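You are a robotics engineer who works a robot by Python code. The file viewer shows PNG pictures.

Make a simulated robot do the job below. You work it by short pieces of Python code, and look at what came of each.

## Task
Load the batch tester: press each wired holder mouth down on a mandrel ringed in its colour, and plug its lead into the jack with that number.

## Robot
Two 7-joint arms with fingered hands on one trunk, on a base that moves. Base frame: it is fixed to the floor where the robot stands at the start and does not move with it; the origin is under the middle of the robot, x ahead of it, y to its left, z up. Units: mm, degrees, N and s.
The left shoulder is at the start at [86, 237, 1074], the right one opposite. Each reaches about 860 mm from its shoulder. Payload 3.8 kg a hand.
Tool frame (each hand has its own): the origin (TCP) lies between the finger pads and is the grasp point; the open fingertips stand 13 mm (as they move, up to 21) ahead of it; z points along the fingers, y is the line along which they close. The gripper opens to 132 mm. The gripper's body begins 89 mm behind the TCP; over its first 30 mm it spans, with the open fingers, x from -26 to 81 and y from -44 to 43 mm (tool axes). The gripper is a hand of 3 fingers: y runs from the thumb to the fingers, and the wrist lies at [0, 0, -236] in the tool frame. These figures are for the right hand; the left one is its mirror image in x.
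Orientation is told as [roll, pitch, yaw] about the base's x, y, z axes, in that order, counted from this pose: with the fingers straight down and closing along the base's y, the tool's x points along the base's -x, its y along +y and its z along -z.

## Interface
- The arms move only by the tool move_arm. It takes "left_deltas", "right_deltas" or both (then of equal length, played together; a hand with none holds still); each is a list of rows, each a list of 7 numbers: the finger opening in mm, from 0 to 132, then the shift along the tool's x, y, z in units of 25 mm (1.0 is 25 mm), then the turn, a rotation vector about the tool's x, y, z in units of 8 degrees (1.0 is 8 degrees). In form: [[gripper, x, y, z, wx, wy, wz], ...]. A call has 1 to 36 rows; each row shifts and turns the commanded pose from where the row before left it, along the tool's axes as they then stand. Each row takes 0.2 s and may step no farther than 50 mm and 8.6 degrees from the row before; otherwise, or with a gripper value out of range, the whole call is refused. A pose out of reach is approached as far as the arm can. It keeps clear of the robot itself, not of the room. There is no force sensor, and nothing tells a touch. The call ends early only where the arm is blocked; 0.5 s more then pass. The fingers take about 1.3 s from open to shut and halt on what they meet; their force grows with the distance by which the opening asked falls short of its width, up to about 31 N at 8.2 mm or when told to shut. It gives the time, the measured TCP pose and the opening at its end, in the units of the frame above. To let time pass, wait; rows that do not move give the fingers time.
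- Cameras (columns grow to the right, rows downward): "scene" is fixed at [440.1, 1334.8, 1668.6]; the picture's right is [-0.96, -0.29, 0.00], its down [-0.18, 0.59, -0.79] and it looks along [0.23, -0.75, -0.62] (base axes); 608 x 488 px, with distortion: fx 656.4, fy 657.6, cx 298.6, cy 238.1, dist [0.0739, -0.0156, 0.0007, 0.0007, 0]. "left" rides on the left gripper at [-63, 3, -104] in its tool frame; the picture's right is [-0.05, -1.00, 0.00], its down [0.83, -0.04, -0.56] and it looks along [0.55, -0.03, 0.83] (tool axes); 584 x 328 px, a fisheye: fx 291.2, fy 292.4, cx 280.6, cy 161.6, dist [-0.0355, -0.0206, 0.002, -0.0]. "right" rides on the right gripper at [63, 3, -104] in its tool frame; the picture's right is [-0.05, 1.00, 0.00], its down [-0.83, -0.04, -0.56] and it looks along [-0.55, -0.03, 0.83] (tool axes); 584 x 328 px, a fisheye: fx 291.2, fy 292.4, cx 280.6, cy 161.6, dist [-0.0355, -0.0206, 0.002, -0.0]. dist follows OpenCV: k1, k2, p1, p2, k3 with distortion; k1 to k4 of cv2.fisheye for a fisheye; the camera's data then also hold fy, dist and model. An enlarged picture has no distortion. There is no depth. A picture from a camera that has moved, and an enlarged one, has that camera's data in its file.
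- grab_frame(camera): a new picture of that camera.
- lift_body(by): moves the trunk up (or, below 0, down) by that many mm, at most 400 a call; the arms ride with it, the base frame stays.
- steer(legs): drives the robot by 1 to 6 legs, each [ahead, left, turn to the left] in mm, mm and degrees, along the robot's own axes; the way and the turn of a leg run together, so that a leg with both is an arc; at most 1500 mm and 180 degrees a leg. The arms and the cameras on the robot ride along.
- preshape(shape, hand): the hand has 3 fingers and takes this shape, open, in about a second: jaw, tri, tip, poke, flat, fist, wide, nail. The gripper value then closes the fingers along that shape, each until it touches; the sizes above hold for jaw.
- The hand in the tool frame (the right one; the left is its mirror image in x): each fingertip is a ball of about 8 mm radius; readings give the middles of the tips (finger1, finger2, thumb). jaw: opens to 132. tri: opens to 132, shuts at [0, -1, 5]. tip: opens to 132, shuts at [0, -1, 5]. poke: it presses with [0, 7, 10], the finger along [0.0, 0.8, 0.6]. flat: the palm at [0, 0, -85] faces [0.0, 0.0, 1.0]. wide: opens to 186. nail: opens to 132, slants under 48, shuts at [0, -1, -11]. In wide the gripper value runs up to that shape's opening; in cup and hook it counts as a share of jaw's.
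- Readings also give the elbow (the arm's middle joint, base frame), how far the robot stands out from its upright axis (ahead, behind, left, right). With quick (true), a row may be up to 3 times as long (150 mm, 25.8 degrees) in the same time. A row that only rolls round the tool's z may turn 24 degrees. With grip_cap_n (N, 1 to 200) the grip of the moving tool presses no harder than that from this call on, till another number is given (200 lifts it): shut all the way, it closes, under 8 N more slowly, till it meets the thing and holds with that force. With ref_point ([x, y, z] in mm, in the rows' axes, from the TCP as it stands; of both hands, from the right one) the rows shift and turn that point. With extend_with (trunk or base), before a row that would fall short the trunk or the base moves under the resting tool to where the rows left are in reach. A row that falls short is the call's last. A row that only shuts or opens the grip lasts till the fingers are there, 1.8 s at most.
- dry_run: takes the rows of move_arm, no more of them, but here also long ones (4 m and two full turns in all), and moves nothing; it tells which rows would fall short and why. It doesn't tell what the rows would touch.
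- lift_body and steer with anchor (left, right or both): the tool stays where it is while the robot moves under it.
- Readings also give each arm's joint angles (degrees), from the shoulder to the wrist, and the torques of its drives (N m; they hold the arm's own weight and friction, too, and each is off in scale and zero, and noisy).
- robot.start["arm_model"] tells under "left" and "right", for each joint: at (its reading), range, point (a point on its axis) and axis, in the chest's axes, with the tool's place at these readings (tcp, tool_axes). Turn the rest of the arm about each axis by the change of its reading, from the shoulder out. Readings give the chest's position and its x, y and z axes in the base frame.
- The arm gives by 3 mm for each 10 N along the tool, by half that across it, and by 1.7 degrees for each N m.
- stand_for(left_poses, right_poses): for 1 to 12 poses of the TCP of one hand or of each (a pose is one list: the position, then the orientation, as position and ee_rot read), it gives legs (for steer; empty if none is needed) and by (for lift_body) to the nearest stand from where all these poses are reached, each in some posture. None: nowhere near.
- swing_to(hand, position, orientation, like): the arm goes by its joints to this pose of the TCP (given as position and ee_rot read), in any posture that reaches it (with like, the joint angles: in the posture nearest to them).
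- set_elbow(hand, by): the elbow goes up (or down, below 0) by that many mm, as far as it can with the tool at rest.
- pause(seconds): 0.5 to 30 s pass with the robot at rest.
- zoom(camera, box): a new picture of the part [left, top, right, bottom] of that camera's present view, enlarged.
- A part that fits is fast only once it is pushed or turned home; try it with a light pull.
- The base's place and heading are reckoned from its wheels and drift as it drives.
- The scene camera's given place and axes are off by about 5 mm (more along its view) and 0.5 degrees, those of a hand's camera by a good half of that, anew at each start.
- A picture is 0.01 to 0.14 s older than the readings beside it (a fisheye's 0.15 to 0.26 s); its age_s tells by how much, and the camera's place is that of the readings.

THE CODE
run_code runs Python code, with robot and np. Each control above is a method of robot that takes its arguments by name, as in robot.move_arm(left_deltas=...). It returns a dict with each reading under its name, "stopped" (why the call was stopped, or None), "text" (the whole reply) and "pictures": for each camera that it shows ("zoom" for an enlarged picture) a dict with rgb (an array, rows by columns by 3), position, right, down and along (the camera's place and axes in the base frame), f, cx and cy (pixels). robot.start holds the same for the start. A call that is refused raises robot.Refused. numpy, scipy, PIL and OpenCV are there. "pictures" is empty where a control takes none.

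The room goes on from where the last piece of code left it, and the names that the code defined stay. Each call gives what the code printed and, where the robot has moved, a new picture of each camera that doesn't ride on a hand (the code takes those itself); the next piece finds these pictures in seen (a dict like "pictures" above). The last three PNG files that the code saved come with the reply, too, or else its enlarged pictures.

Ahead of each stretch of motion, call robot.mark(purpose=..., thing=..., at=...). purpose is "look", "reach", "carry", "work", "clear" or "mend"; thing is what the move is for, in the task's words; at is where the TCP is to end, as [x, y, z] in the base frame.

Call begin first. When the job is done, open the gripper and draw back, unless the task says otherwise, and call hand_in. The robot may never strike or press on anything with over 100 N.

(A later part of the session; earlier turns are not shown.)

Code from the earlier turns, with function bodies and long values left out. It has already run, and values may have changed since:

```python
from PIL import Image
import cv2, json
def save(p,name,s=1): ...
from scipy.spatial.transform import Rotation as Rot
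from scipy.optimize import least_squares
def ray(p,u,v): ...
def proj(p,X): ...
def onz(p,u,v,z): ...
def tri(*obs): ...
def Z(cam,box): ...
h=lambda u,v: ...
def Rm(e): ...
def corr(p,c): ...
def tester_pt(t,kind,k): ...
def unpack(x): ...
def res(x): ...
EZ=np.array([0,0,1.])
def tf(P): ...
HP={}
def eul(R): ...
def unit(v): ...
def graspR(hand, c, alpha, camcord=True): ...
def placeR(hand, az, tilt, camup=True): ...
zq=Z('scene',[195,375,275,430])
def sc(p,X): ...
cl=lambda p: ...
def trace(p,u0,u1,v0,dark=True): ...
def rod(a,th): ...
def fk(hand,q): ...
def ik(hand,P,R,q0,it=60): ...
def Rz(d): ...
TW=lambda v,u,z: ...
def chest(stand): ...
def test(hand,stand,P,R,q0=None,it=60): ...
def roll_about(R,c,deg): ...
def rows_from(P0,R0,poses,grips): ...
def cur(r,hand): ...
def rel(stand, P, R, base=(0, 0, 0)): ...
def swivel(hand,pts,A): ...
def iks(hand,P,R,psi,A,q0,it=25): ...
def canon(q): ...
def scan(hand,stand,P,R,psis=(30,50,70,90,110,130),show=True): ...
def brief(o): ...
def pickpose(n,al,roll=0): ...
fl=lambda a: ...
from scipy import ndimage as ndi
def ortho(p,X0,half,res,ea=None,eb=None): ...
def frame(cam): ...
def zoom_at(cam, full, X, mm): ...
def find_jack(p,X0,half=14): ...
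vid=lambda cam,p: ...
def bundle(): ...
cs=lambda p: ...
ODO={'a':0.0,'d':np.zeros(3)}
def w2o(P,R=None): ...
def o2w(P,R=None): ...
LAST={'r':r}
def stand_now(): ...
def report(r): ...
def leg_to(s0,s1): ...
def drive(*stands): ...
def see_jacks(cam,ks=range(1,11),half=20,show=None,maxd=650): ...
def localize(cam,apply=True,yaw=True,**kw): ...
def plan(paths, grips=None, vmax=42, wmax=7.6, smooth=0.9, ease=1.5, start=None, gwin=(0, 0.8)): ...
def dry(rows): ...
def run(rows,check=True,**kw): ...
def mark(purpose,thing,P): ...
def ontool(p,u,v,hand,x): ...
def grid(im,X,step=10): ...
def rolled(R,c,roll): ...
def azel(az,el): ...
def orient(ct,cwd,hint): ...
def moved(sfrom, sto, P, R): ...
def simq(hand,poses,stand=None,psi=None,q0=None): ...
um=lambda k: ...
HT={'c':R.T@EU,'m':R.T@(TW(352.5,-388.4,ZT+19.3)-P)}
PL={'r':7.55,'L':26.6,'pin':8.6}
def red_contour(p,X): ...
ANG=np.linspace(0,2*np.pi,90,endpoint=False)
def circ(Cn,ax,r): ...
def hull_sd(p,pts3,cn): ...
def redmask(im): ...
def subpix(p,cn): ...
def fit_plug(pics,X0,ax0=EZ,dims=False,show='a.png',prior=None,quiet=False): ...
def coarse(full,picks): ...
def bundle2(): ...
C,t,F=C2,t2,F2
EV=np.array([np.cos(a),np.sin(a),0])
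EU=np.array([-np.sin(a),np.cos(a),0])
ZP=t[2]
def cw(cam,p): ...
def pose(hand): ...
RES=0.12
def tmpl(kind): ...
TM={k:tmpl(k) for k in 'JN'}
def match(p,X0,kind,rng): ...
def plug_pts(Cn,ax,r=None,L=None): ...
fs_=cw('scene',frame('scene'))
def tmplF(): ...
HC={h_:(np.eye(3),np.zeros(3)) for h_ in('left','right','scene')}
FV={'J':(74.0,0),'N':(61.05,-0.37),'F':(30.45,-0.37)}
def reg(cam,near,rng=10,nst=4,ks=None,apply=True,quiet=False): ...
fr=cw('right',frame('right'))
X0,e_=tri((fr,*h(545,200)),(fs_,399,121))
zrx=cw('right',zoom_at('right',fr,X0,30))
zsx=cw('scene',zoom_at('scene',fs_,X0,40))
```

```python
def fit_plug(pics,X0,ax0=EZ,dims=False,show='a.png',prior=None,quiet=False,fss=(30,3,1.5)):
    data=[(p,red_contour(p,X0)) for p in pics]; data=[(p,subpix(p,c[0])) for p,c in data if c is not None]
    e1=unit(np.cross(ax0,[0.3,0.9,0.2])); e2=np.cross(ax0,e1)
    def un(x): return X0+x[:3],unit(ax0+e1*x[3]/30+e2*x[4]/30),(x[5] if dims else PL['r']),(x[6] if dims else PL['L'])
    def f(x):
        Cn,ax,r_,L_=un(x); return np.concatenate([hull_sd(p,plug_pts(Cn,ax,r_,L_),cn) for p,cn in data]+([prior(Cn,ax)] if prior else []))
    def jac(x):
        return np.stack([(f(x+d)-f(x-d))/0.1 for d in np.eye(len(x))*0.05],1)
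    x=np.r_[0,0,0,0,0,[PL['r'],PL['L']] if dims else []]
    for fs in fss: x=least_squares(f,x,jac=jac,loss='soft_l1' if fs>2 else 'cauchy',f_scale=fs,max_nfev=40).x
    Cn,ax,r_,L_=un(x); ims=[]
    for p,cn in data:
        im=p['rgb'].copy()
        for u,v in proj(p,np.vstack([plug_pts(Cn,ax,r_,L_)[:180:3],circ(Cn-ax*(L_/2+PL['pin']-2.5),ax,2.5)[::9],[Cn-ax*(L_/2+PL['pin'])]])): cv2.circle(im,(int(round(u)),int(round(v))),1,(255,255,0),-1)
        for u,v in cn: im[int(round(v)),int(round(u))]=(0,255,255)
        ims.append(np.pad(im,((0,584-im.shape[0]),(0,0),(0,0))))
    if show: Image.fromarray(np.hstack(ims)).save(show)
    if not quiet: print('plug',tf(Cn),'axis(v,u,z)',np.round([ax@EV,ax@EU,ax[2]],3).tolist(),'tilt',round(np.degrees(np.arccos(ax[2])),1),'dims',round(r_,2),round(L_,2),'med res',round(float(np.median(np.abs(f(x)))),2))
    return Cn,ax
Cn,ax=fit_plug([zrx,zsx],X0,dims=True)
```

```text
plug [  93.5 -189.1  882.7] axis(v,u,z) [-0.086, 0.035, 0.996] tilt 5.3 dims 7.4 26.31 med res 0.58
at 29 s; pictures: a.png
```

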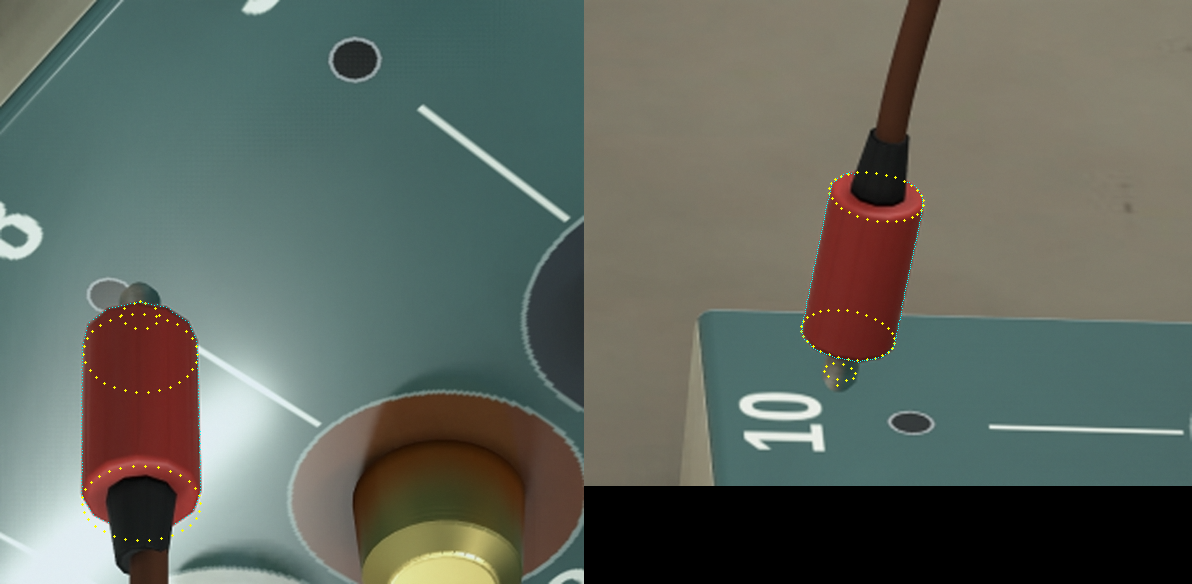

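```python
PL.update(r=7.42,L=26.2)
def plugR(ax,az,tau):
    w=azel(az,0); w=unit(w-ax*(w@ax)); tl=np.radians(tau); z=-(ax*np.cos(tl)+w*np.sin(tl)); x=w*np.cos(tl)-ax*np.sin(tl)
    return np.stack([x,np.cross(z,x),z],1)
TIPC=np.array([0,-0.5,4.5])
P,R=pose('left'); print('mouth',tf(P+R@HT['m']))
Rg=plugR(ax,-27,25); Gp=Cn+ax*(16.5-PL['L']/2)-Rg@TIPC
rows,poses=plan({'right':[(Gp-Rg[:,2]*55+azel(-27,0)*15,Rg),(Gp,Rg)]},{'right':40},vmax=30,gwin=(0,0.9)); print(len(rows['right'])); print(simq('right',poses['right'])[[0,-1]])
mark('reach','plug',Gp); r=run(rows)
save(frame('right'),'b.png',2); reg('right',um(9))
fr=cw('right',frame('right')); zrx=cw('right',zoom_at('right',fr,Cn,28)); zsx=cw('scene',zoom_at('scene',fs_,Cn,50))
Image.fromarray(np.hstack([zrx['rgb'],np.pad(zsx['rgb'],((0,584-486),(0,0),(0,0)))])).save('c.png')
Cn,ax=fit_plug([zrx],Cn,ax)
P,R=pose('right'); print('in tool',R.T@(Cn-P),np.round(R.T@ax,3).tolist())
```

```text
mouth [  15.1 -153.8  976.8]
8
[[ 122.   87.  -81.   87.  -54.   99.   -1.    1.  -36. -510. 1176.]
 [ 105.   77.  -72.  100.  -64.   88.   -1.    1.    2. -479. 1118.]]
rows 8
t 31.4 stopped None stand [-415.9 -102.1   14.7] trunk [-372.0, 110.0]
  left [  15.3 -150.3 1008.5] w 32.6 q [ 97.  38. -47. 116. -98.  54. -86.] swivel 67 elbow [-117.  302. 1009.]
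  right [  94.6 -191.1  890.2] w 44.4 q [116.  80. -86. 100. -59.  83.  -5.] swivel 103 elbow [  -7. -480. 1147.]
right marks J9 N9 F9 J8 N8 J10 N10 F10 J6 shift(v,u,z) [-0.1  1.5 -0.9] total rot [-0.33, 0.15, 0.15] rms mm 0.62
plug [  91.1 -191.7  880.4] axis(v,u,z) [-0.136, 0.077, 0.988] tilt 9.0 dims 7.42 26.2 med res 0.46
in tool [1.2 3.5 9.2] [-0.481, -0.014, -0.877]
at 31 s; pictures: scene, b.png, c.png, a.png
```

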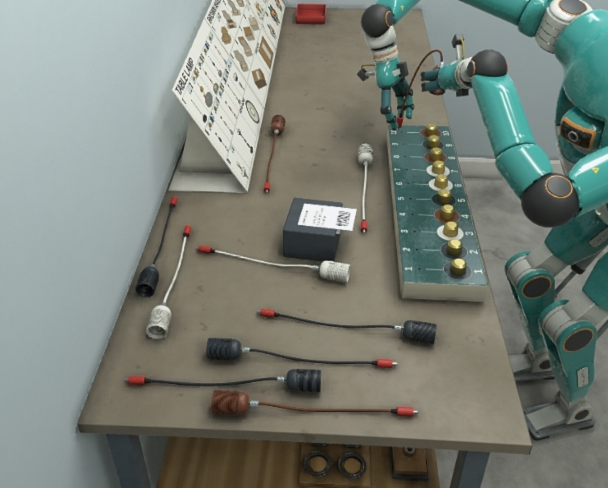

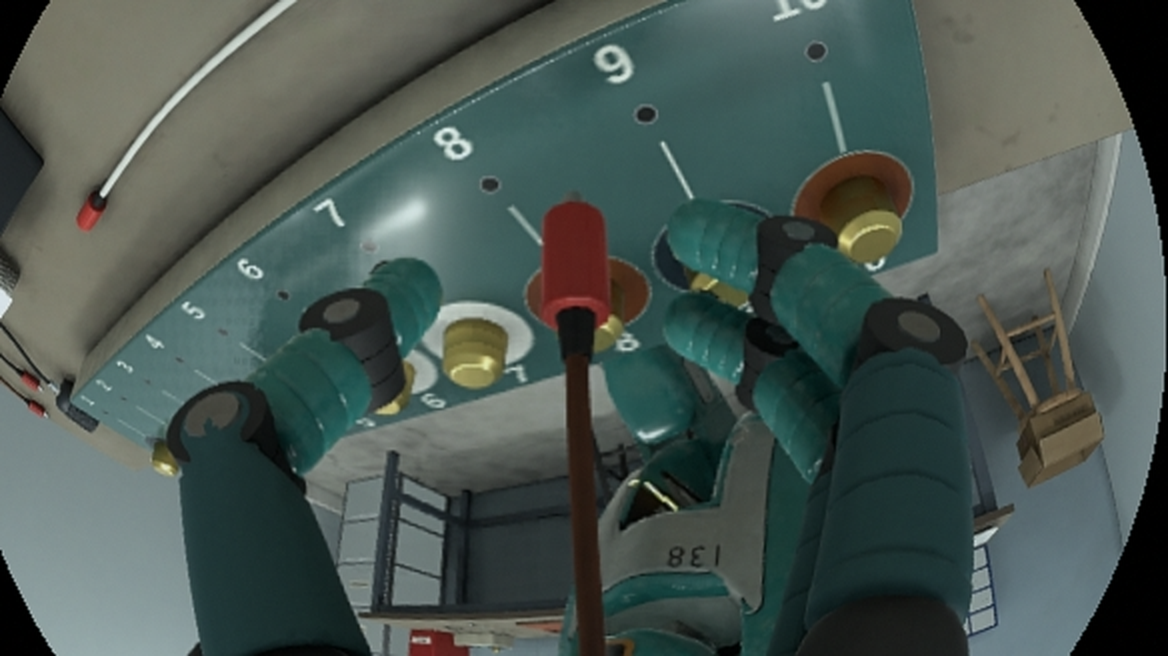

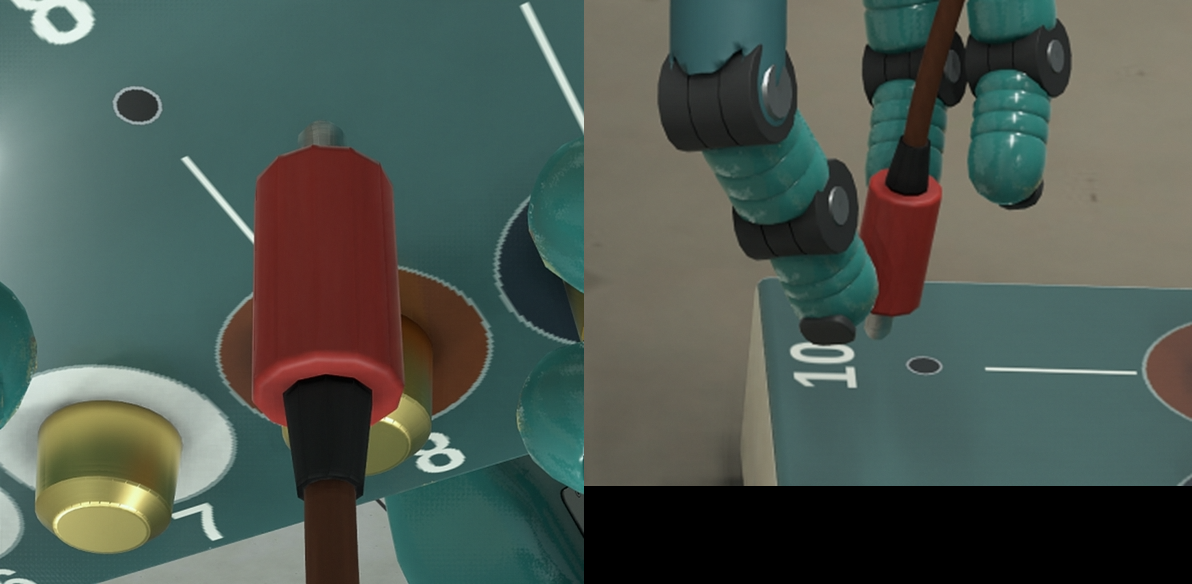

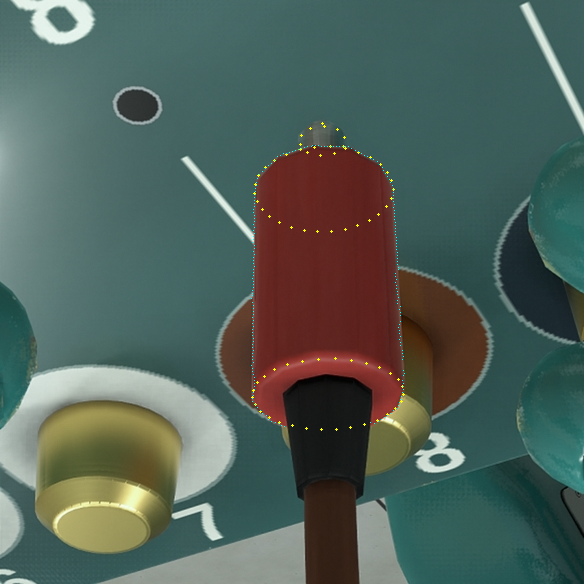

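```python
_reg_src=None
def reg(cam,near,rng=10,nst=4,ks=None,apply=True,quiet=False):
    full=cw(cam,frame(cam)); obs=[]; Hh,Ww=full['rgb'].shape[:2]
    cand=ks or sorted(range(1,11),key=lambda k:abs(um(k)-near)); got=0
    for k in cand:
        X0=TW(60,um(k),ZP); u,v=proj(full,X0)
        if not(-30<u<Ww+30 and -30<v<Hh+30) or (X0-full['position'])@full['along']<20 or abs(um(k)-near)>330: continue
        z=zoom_at(cam,full,TW(53,um(k),ZP),rng+30)
        if z is None: continue
        z=cw(cam,z); n_=len(obs)
        for kind,thr in (('J',0.8),('N',0.92),('F',0.93)):
            Xm=TW(FV[kind][0],um(k),ZP+FV[kind][1]); Xf,s_=match(z,Xm,kind,rng)
            if s_>thr: obs.append((z,proj(z,Xf),Xm,Xf,kind+str(k)))
        got+=len(obs)>n_
        if got>=nst: break
    if not obs: print(cam,'no marks'); return None
    D=np.array([o[3]-o[2] for o in obs]); keep=np.linalg.norm(D-D[np.argmin([np.linalg.norm(D-d,axis=1).sum() for d in D])],axis=1)<6; obs=[o for o,k_ in zip(obs,keep) if k_]
    p0=full['position']; Rc,dc=HC[cam]; r0=np.degrees(Rot.from_matrix(Rc).as_rotvec())
    def ap(z,x):
        Rr=Rot.from_rotvec(np.radians(x[3:])).as_matrix(); q=dict(z); q['position']=z['position']+x[:3]
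        for k in('right','down','along'): q[k]=Rr@z[k]
        return q
    def f(x): return np.concatenate([(proj(ap(z,x),Xm)-uv)*np.linalg.norm(Xm-p0)/z['f']/0.08 for z,uv,Xm,_,_ in obs]+[np.r_[x[:3],x[3:]+r0]/[8,8,2.5,.3,.3,.6]])
    while True:
        sol=least_squares(f,np.zeros(6),loss='soft_l1'); e=np.linalg.norm(sol.fun[:-6].reshape(-1,2),axis=1)*0.08
        if e.max()<0.25 or len(obs)<3: break
        obs.pop(int(np.argmax(e)))
    x=sol.x; Rr=Rot.from_rotvec(np.radians(x[3:])).as_matrix()
    if not quiet: print(cam,'marks',' '.join(o[4] for o in obs),'shift(v,u,z)',np.array([x[:3]@EV,x[:3]@EU,x[2]]),'total rot',np.round(x[3:]+r0,2).tolist(),'rms mm',round(float(np.sqrt(np.mean(e**2))),2))
    if apply: HC[cam]=(Rr@Rc,Rr@(dc-p0)+p0+x[:3])
    return x
reg('right',um(9),rng=4); fr=cw('right',frame('right')); zrx=cw('right',zoom_at('right',fr,Cn,28))
Cn,ax=fit_plug([zrx,zsx],Cn,ax,dims=True)
P,R=pose('right'); print('in tool',R.T@(Cn-P),np.round(R.T@ax,3).tolist())
```

```text
right marks J9 N9 J8 N8 J10 N10 F10 J6 shift(v,u,z) [-0.3  0.1  0.3] total rot [-0.32, 0.03, 0.14] rms mm 0.06
plug [  91.6 -192.   881.1] axis(v,u,z) [-0.086, 0.047, 0.995] tilt 5.7 dims 7.37 26.57 med res 0.64
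in tool [1.6 3.6 8.3] [-0.428, -0.01, -0.904]
at 31 s; pictures: a.png
```

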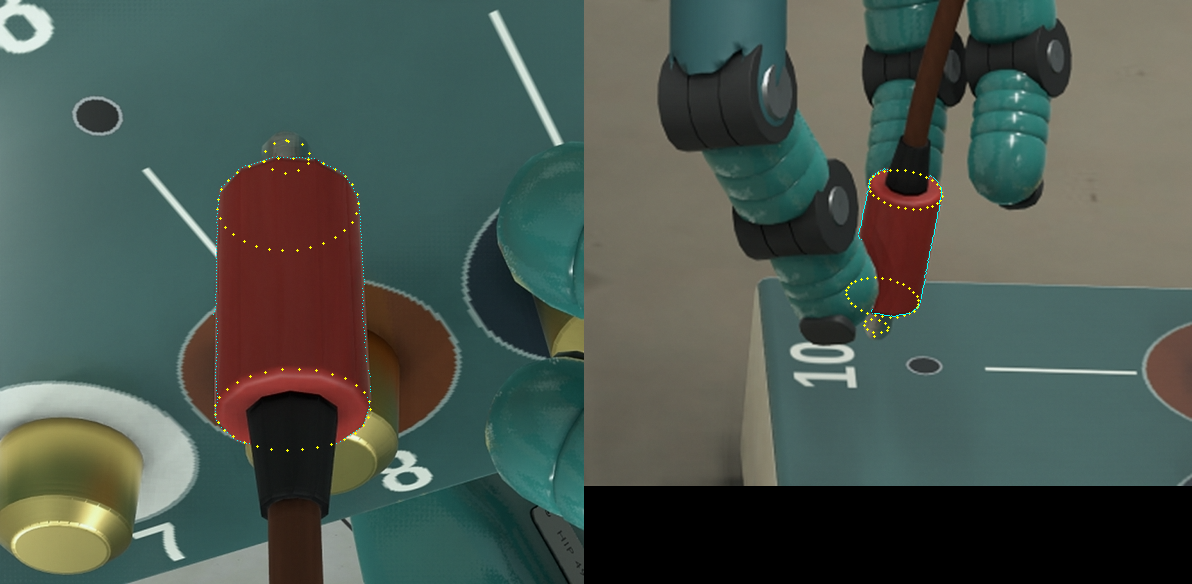

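```python
rows={'right':[[28.,0,1.6/25,0.7/25,0,0,0],[19.,0,0,0,0,0,0],[12.,0,0,0,0,0,0],[0.,0,0,0,0,0,0]]}
r=run(rows,check=False,grip_cap_n=20); print(r['right_fingertips'])
fr=cw('right',frame('right')); zrx=cw('right',zoom_at('right',fr,Cn,28)); zsx=cw('scene',zoom_at('scene',fs_,Cn,40))
Cn,ax=fit_plug([zrx,zsx],Cn,ax)
P,R=pose('right'); print('in tool',R.T@(Cn-P),np.round(R.T@ax,3).tolist())
```

```text
rows 4
t 33.6 stopped None stand [-415.9 -102.1   14.7] trunk [-372.0, 110.0]
  left [  15.3 -150.3 1008.5] w 32.6 q [ 97.  38. -47. 116. -98.  54. -86.] swivel 67 elbow [-117.  302. 1009.]
  right [  93.  -190.7  888.2] w 12.0 q [116.  80. -86. 101. -59.  83.  -5.] swivel 103 elbow [ -10. -479. 1143.]
[[12.4, 10.4, 3.9], [-11.9, 11.1, 3.2], [0.4, -10.5, 1.9]]
plug [  88.6 -192.6  880. ] axis(v,u,z) [-0.01, -0.144, 0.99] tilt 8.3 dims 7.42 26.2 med res 1.07
in tool [-0.1  3.7  8.7] [-0.279, 0.125, -0.952]
at 34 s; pictures: scene, a.png
```

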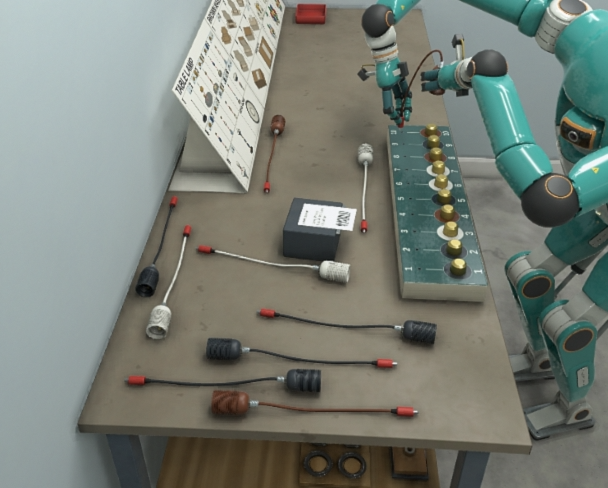

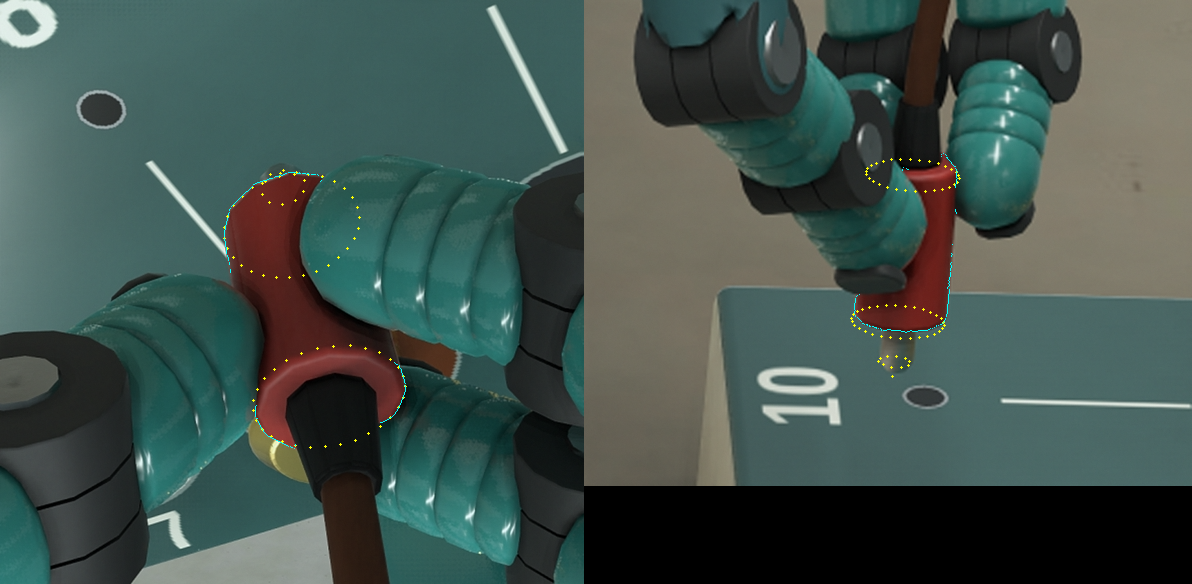

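```python
MODEL={'holder':[[(0,18.6),(1.0,19.15),(42.5,19.15)],[(43,18.5),(47,18.4),(51,17.7),(54.5,16.2),(57.5,13.2),(59.5,8.5)],[(63,4.85),(75.3,4.85)]],
       'plug':[[(0,6.7),(0.7,7.38),(25.5,7.38),(26.2,6.7)],[(26.3,4.6),(36.2,3.3)],[(-8.7,0.6),(-8.1,1.65),(-7.2,2.3),(-6.2,2.45),(0,2.45)]]}
def sil(p,model,M,ax,step=7):
    e1=unit(np.cross(ax,[0.3,0.9,0.2])); e2=np.cross(ax,e1); hulls=[]; out=[]
    for pc in model:
        loc=np.array([[r_*np.cos(a_),r_*np.sin(a_),s_] for s_,r_ in pc for a_ in ANG[::2]]); X=M+loc@np.stack([e1,e2,ax]); uv=proj(p,X)
        idx=cv2.convexHull(uv.astype(np.float32),returnPoints=False)[:,0]; hulls.append((uv[idx],X[idx]))
    Hh,Ww=p['rgb'].shape[:2]
    for i,(uv,X) in enumerate(hulls):
        e=np.roll(uv,-1,0)-uv; ln=np.linalg.norm(e,axis=1); cum=np.r_[0,np.cumsum(ln)]
        for s_ in np.arange(0,cum[-1],step):
            j=np.searchsorted(cum,s_,side='right')-1; f_=(s_-cum[j])/ln[j]; Xs=X[j]+f_*(X[(j+1)%len(X)]-X[j]); q=proj(p,Xs); n=np.array([e[j,1],-e[j,0]])/ln[j]
            if (uv.mean(0)-q)@n>0: n=-n
            if not(8<q[0]<Ww-8 and 8<q[1]<Hh-8): continue
            if any(cv2.pointPolygonTest(hulls[m][0].astype(np.float32),(float(q[0]),float(q[1])),True)>-3 for m in range(len(hulls)) if m!=i): continue
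            out.append((Xs,q,n,i))
    return out
def track(kind,pics,M0,ax0,rngs=(2.5,1.2,0.6,0.4),sp=3,sa=4,shift=None,show='a.png',pieces=None,quiet=False):
    model=MODEL[kind]; M,ax=np.array(M0,float),unit(ax0); e1=unit(np.cross(ax0,[0.3,0.9,0.2])); e2=np.cross(ax0,e1); x=np.zeros(5+2*len(pics))
    shift=shift or [0.05]*len(pics); G=[ndi.gaussian_filter(np.sqrt(p['rgb'].astype(float)+4),(0.9,0.9,0)) for p in pics]
    mmpp=[np.linalg.norm(M0-p['position'])/p['f']*((unit(M0-p['position'])@p['along'])**1.5) for p in pics]
    un=lambda x:(M0+x[:3],unit(ax0+e1*np.radians(x[3])+e2*np.radians(x[4])))
    for rg in rngs:
        M,ax=un(x); data=[]
        for vi,p in enumerate(pics):
            sh=x[5+2*vi:7+2*vi]/mmpp[vi]; rp=max(rg/mmpp[vi],2.5); s_=np.arange(-rp,rp+0.01,0.5); D=[]
            for Xs,q,n,pi in sil(p,model,M,ax):
                if pieces and pi not in pieces: continue
                q=q+sh; pr=np.stack([ndi.map_coordinates(G[vi][...,c_],[q[1]+s_*n[1],q[0]+s_*n[0]],order=1,mode='nearest') for c_ in range(3)],1)
                gr=np.gradient(pr,axis=0); gr=np.linalg.norm(gr-0.5*gr.mean(1,keepdims=True),axis=1)*2; i=np.argmax(gr*(1-0.3*(s_/rp)**2))
                if i in(0,len(s_)-1) or gr[i]<0.18: continue
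                so=s_[i]+0.5*np.clip(0.5*(gr[i-1]-gr[i+1])/min(gr[i-1]-2*gr[i]+gr[i+1],-1e-9),-1,1); qi=np.round(q+(so-4)*n).astype(int)
                col=p['rgb'][np.clip(qi[1],0,p['rgb'].shape[0]-1),np.clip(qi[0],0,p['rgb'].shape[1]-1)].astype(float)
                if col[1]-col[0]>0.22*col[1]+4 and not(kind=='plug' and pi==2): continue
                if kind=='plug' and pi==0 and col[0]<1.15*col[1]: continue
                D.append((Xs-M,q+so*n,n))
            if D: data.append((vi,np.array([d[0] for d in D]),np.array([d[1] for d in D]),np.array([d[2] for d in D])))
        def f(y):
            M2,ax2=un(y); Rr=Rot.from_rotvec(np.cross(ax,ax2)).as_matrix(); r_=[]
            for vi,L_,Q,Nn in data: r_.append(((proj(pics[vi],M2+L_@Rr.T).reshape(-1,2)+y[5+2*vi:7+2*vi]/mmpp[vi]-Q)*Nn).sum(1)*mmpp[vi]/(0.3*rg))
            return np.concatenate(r_+[0.5*y[:3]/sp,0.5*y[3:5]/sa,0.5*y[5:]/np.repeat(shift,2)])
        sol=least_squares(f,x,loss='cauchy'); x=sol.x
    M,ax=un(x); ims=[]
    for vi,p in enumerate(pics):
        im=p['rgb'].copy()
        for Xs,q,n,pi in sil(p,model,M,ax): q=q+x[5+2*vi:7+2*vi]/mmpp[vi]; cv2.circle(im,(int(round(q[0])),int(round(q[1]))),1,(255,255,0),-1)
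        ims.append(np.pad(im,((0,584-im.shape[0]),(0,0),(0,0))))
    if show: Image.fromarray(np.hstack(ims)).save(show)
    if not quiet: print(kind,'base',tf(M),'tilt v,u deg',np.degrees([ax@EV,ax@EU]),'n',[len(d[1]) for d in data],'view shifts',x[5:],'med mm',round(float(np.median(np.abs(sol.fun))*0.3*rngs[-1]),2))
    return M,ax
Sh,ax=track('plug',[zrx,zsx],Cn-ax*PL['L']/2,ax,shift=[0.05,1])
P,R=pose('right'); PT={'m':R.T@(Sh-P),'c':R.T@ax}; print(PT['m'],np.round(PT['c'],3).tolist())
P,R=pose('left'); M=P+R@HT['m']; c=R@HT['c']
zh1=cw('left',zoom_at('left',cw('left',frame('left')),M+c*42,36)); zh2=cw('scene',zoom_at('scene',fs_,M+c*38,60))
M,c=track('holder',[zh1,zh2],M,c,shift=[0.05,2],show='b.png'); print(R.T@(M-P),np.round(R.T@c,3).tolist(),HT)
```

```text
plug base [  88.5 -190.4  867.3] tilt v,u deg [ 0.5 -9. ] n [65, 63] view shifts [ 0.   0.   0.1 -1.2] med mm 0.08
[ 3.2  2.  21.1] [-0.258, 0.129, -0.958]
holder base [  15.  -155.7  981.3] tilt v,u deg [0.4 4.7] n [68, 16] view shifts [0.  0.  0.5 3. ] med mm 0.17
[21.1 -1.9 18. ] [-0.828, 0.035, -0.56] {'c': array([-0.9, -0. , -0.5]), 'm': array([25.9, -1.4, 18.7])}
at 34 s; pictures: a.png, b.png
```

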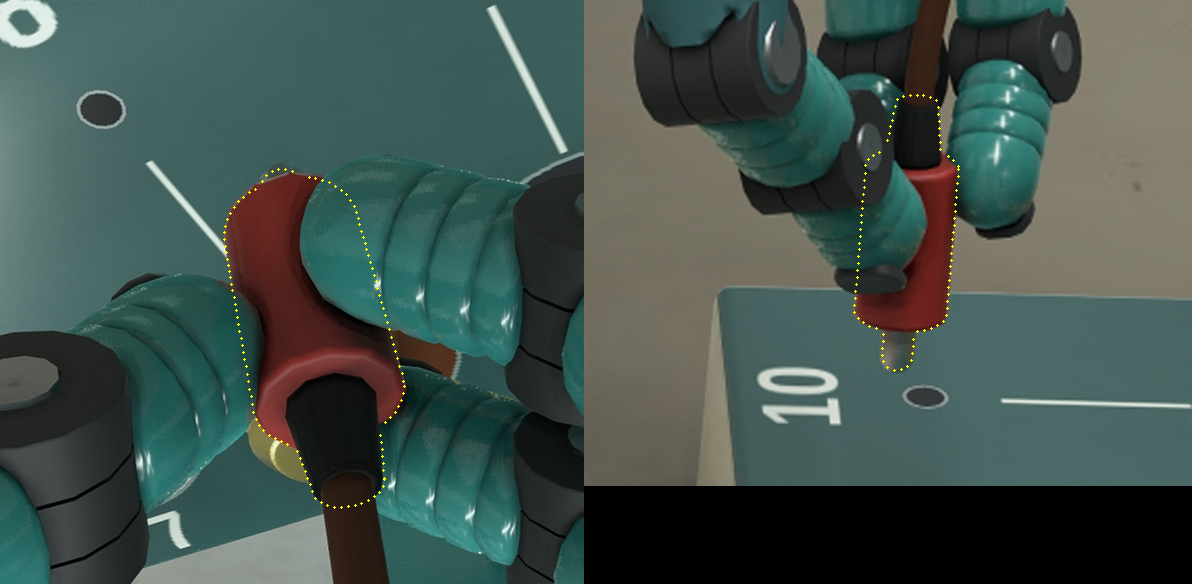

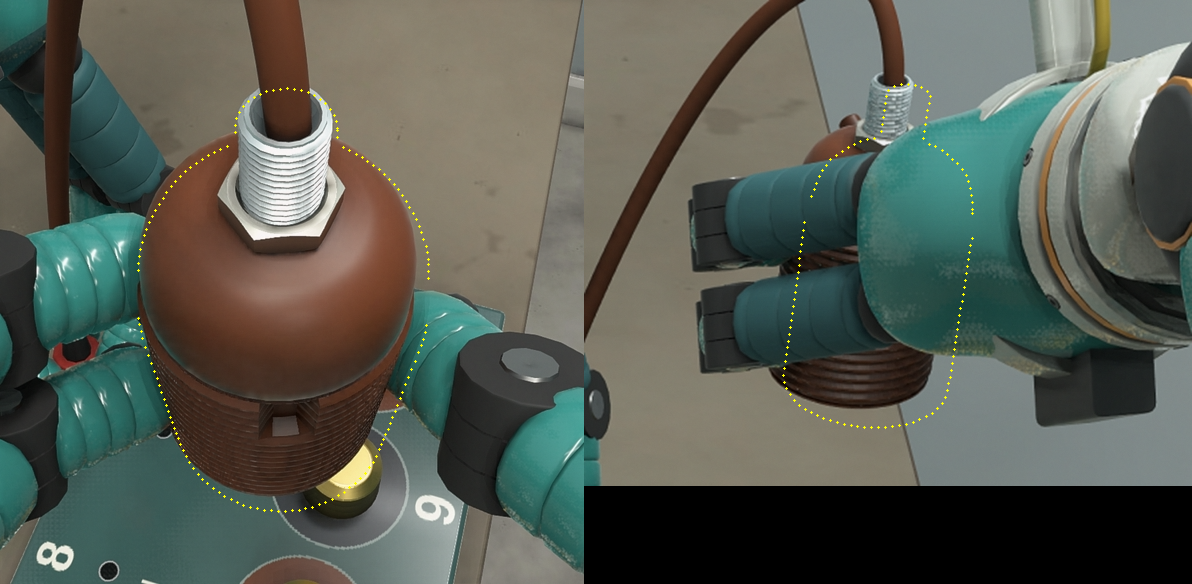

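```python
def overlay(kind,pics,M,ax,show):
    ims=[]
    for p in pics:
        im=p['rgb'].copy()
        for Xs,q,n,pi in sil(p,MODEL[kind],M,ax): cv2.circle(im,(int(round(q[0])),int(round(q[1]))),1,(255,255,0),-1)
        ims.append(np.pad(im,((0,584-im.shape[0]),(0,0),(0,0))))
    Image.fromarray(np.hstack(ims)).save(show)
P,R=pose('left'); M=P+R@HT['m']; c=R@HT['c']
overlay('holder',[zh1,zh2],M,c,'a.png'); save(zh1,'b.png',2); print(LAST['r']['left_fingertips'])
```

```text
[[-12.3, 22.5, 3.6], [12.2, 23.1, 4.8], [-0.3, -24.2, 4.1]]
at 34 s; pictures: a.png, b.png
```

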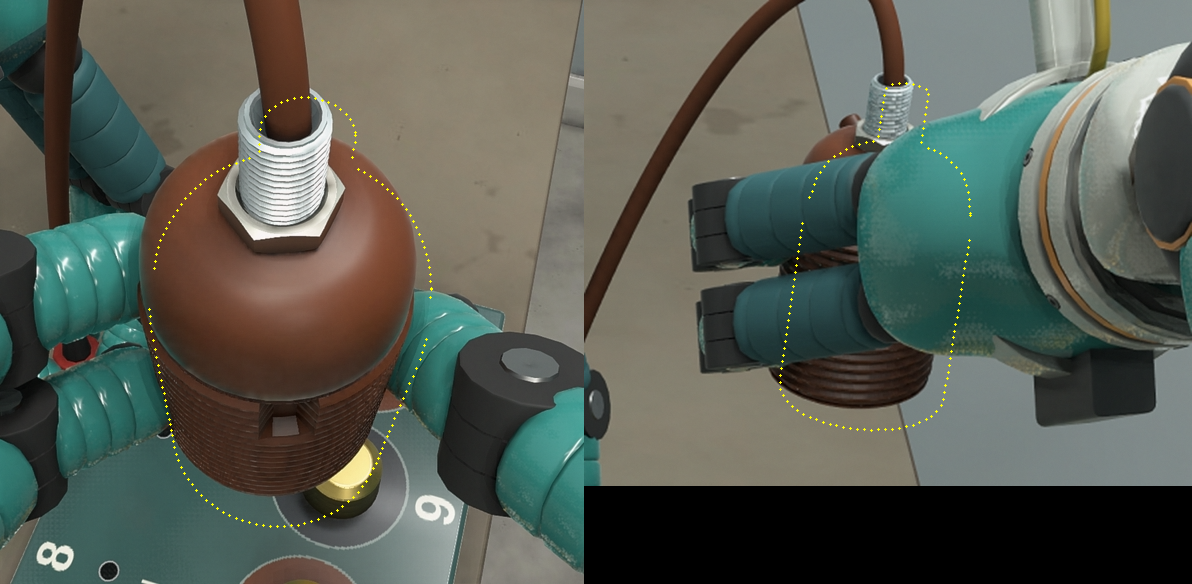

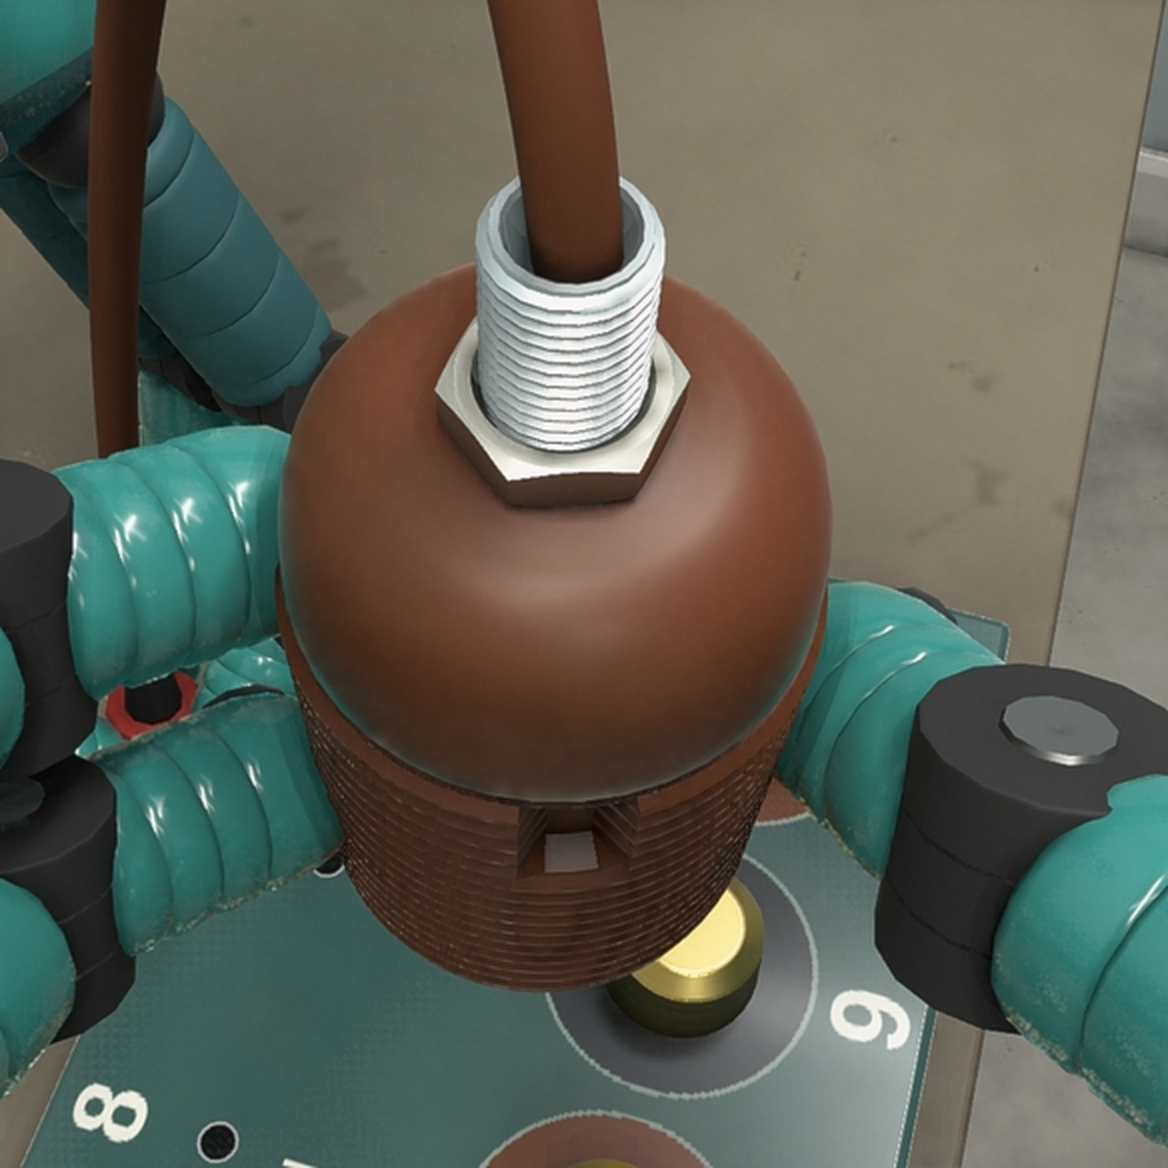

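```python
MODEL['holder']=[[(0,18.6),(1.0,19.15),(42.3,19.15)],[(43,18.4),(46.3,18.3),(51.7,17.0),(55,15.2),(57.1,12.8),(58.6,9.0)],[(62,4.8),(74.0,4.8)]]
B,N,P_=HP['r3']; c=unit(N-B); M,c=track('holder',[cs(zq)],N-c*74,c,sp=0.7,sa=1.5,show='a.png')
im=Image.open('a.png').crop((100,110,520,370)).resize((1260,780),Image.LANCZOS); im.save('a.png')
def circ_d(p,Cn,ax,r_,pts):
    uv=proj(p,circ(Cn,ax,r_)); a_=uv; e=np.roll(uv,-1,0)-uv; f_=np.clip(((pts[:,None]-a_)*e).sum(2)/(e*e).sum(1),0,1); d=pts[:,None]-a_-f_[...,None]*e
    k=np.argmin((d*d).sum(2),1); dd=d[np.arange(len(pts)),k]; return (dd[:,0]*e[k,1]-dd[:,1]*e[k,0])/np.linalg.norm(e[k],axis=1)
hh=lambda L_:np.array([h(*q) for q in L_])
pcs={0:hh([(277,590),(300,700),(345,860),(400,933),(470,977),(540,991),(620,976),(690,925),(745,850),(790,730),(825,620)]),2:hh([(476,235),(490,197),(520,177),(620,177),(652,200),(665,240),(477,300),(478,360),(661,300),(655,360)]),1:hh([(470,265),(400,296),(340,345),(295,420),(280,520),(670,277),(730,312),(790,385),(825,470),(832,530)])}
seam=hh([(330,700),(400,762),(480,795),(560,803),(640,790),(720,750),(790,680)])
P,R=pose('left')
def f(x):
    M=P+R@x[:3]; c=R@unit([-1,x[3],x[4]])
    return np.concatenate([hull_sd(zh1,np.vstack([circ(M+c*s_,c,r_) for s_,r_ in MODEL['holder'][i]]),pcs[i]) for i in (0,1,2)]+[circ_d(zh1,M+c*43,c,18.4,seam)])
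so=least_squares(f,[25,0,19,0,-.6],diff_step=1e-3); print(so.x,np.round(unit([-1,so.x[3],so.x[4]]),3).tolist(),so.fun)
M=P+R@so.x[:3]; c=R@unit([-1,so.x[3],so.x[4]]); print(tf(M),np.degrees([c@EV,c@EU])); overlay('holder',[zh1,zh2],M,c,'b.png')
```

```text
holder base [435.1 585.4 776.1] tilt v,u deg [-56.8  -4.9] n [145] view shifts [-0. -0.] med mm 0.15
[21.2  0.  22.3  0.  -0.7] [-0.835, 0.01, -0.55] [-2.1 -0.1 -0.  -1.   0.7  1.9  1.3 -1.7  2.   0.8 -1.6 -0.2  0.8  3.   2.1 -1.4 -0.   0.7 -0.5  0.3  0.7 -0.2 -0.1 -1.7 -1.1  0.1 -0.7  0.1  0.3  1.   2.  -0.5 -0.9
 -0.7  0.2  0.9  2.1  1.1]
[  17.9 -158.8  979.1] [-0.8  3.6]
at 34 s; pictures: a.png, b.png
```

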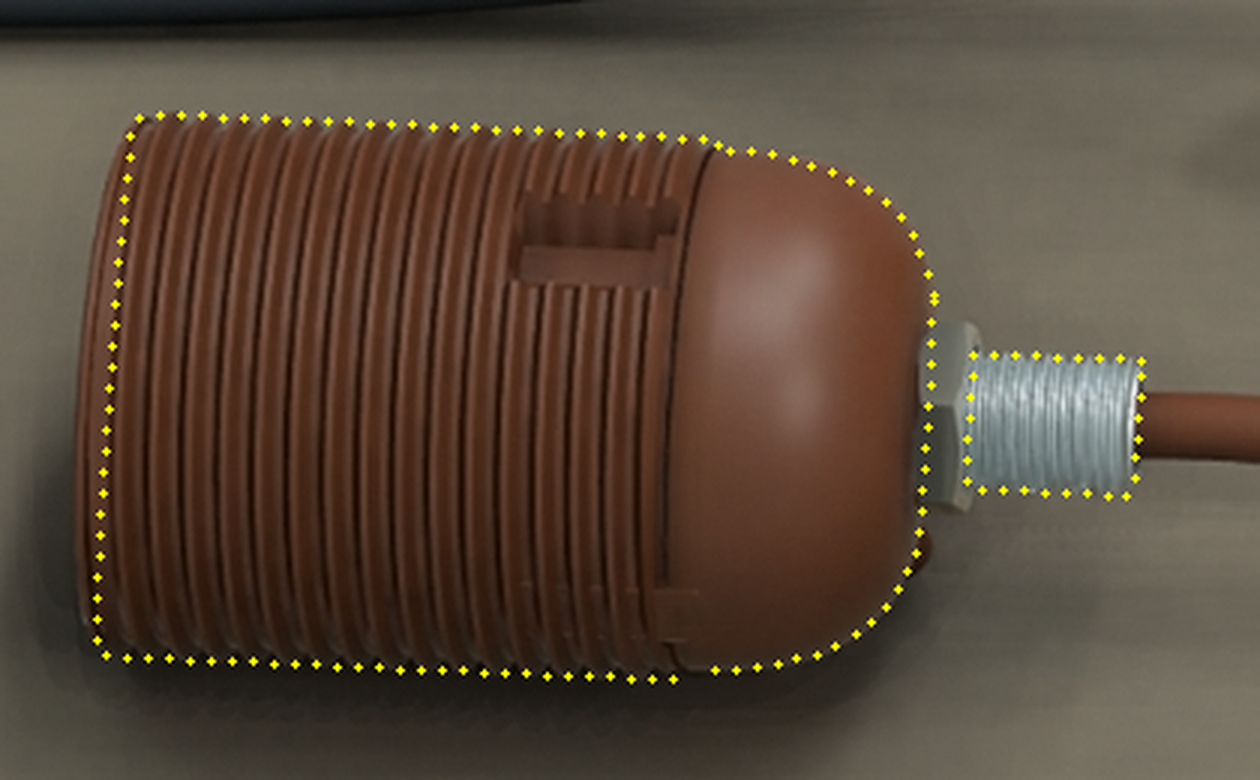

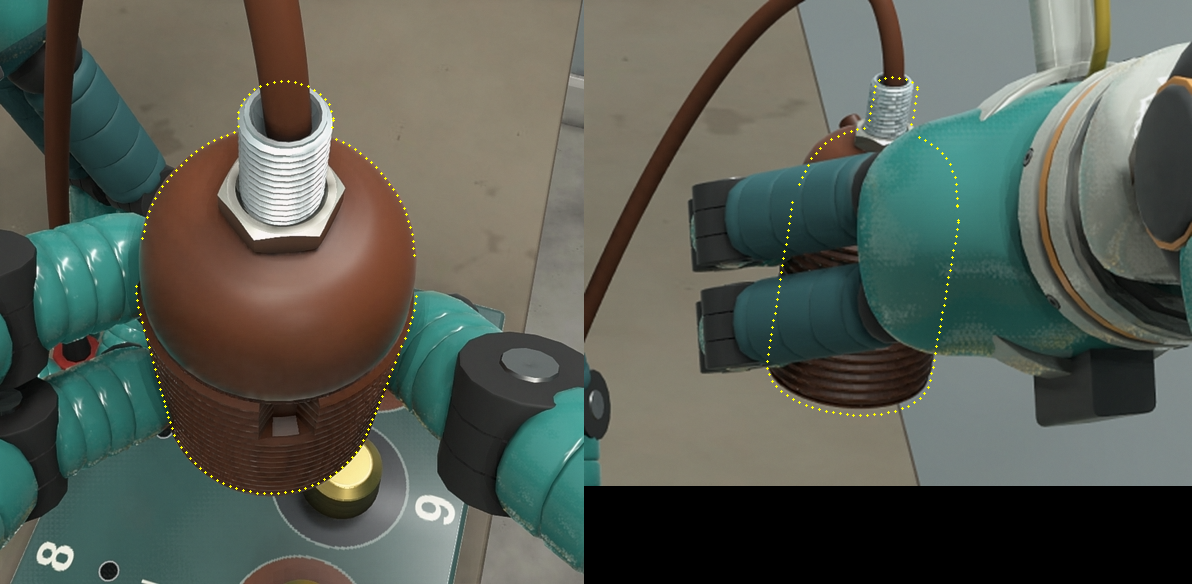

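```python
HT={'m':so.x[:3].copy(),'c':unit([-1,so.x[3],so.x[4]])}
def A_at(k,hm,az=105,off=0): R=orient(HT['c'],EZ,azel(az,0)); return TW(0,um(k),ZP+hm)+off-R@HT['m'],R
def B_at(k,hs,az=-22,off=0): R=orient(PT['c'],EZ,azel(az,0)); return TW(74,um(k),ZP+hs)+off-R@PT['m'],R
k=10
Ah=A_at(k,34); Bh=B_at(k,20); print(np.degrees(Rot.from_matrix(pose('right')[1].T@Bh[1]).magnitude()))
P,R=pose('right'); Bh=B_at(k,20,az=0); best=min(range(-70,20,2),key=lambda a_:Rot.from_matrix(R.T@B_at(k,20,az=a_)[1]).magnitude()); print('least-turn az',best)
def B_at(k,hs,az=-22,off=0):
    # az: direction in which the camera side of the hand lies
    ct=unit(PT['c']); a1=unit(np.array([1.,0,0])-ct*ct[0]); b1=azel(az,0)
    R=np.stack([EZ,b1,np.cross(EZ,b1)],1)@np.stack([ct,a1,np.cross(ct,a1)],1).T
    return TW(74,um(k),ZP+hs)+off-R@PT['m'],R
Bh=B_at(k,20); print(np.degrees(Rot.from_matrix(pose('right')[1].T@Bh[1]).magnitude()))
Am=A_at(k,75,off=EU*15); Bm=B_at(k,40,off=EU*12+EV*6)
rows,poses=plan({'left':[Am,Ah],'right':[Bm,Bh]},vmax=28); print(simq('left',poses['left'])[[0,-1]],simq('right',poses['right'])[[0,-1]])
mark('carry','brown holder',Ah[0]); r=run(rows)
save(frame('left'),'a.png',2); save(frame('right'),'b.png',2); save(zoom_at('scene',fs_,TW(40,um(k),ZP+50),110),'c.png',2)
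```

```text
22.078027787686157
least-turn az -2
11.654939505246452
[[  95.   39.  -48.  118. -100.   53.  -85.    1. -117.  306. 1005.]
 [  92.   22.  -65.  108. -123.   48.  -76.    1. -102.  217.  947.]] [[ 115.   78.  -86.  101.  -60.   83.   -4.    1.   -3. -477. 1146.]
 [ 107.   83.  -82.  107.  -69.   89.   -9.    1.  -19. -504. 1129.]]
rows 8
t 35.7 stopped None stand [-415.9 -102.1   14.7] trunk [-372.0, 110.0]
  left [  -0.1 -261.9  872.8] w 32.3 q [  92.   20.  -64.  106. -122.   48.  -79.] swivel 66 elbow [-101.  206.  939.]
  right [  80.5 -264.6  852.3] w 11.2 q [112.  85. -89. 106. -67.  87. -11.] swivel 105 elbow [ -24. -504. 1139.]
at 36 s; pictures: scene, a.png, b.png, c.png
```

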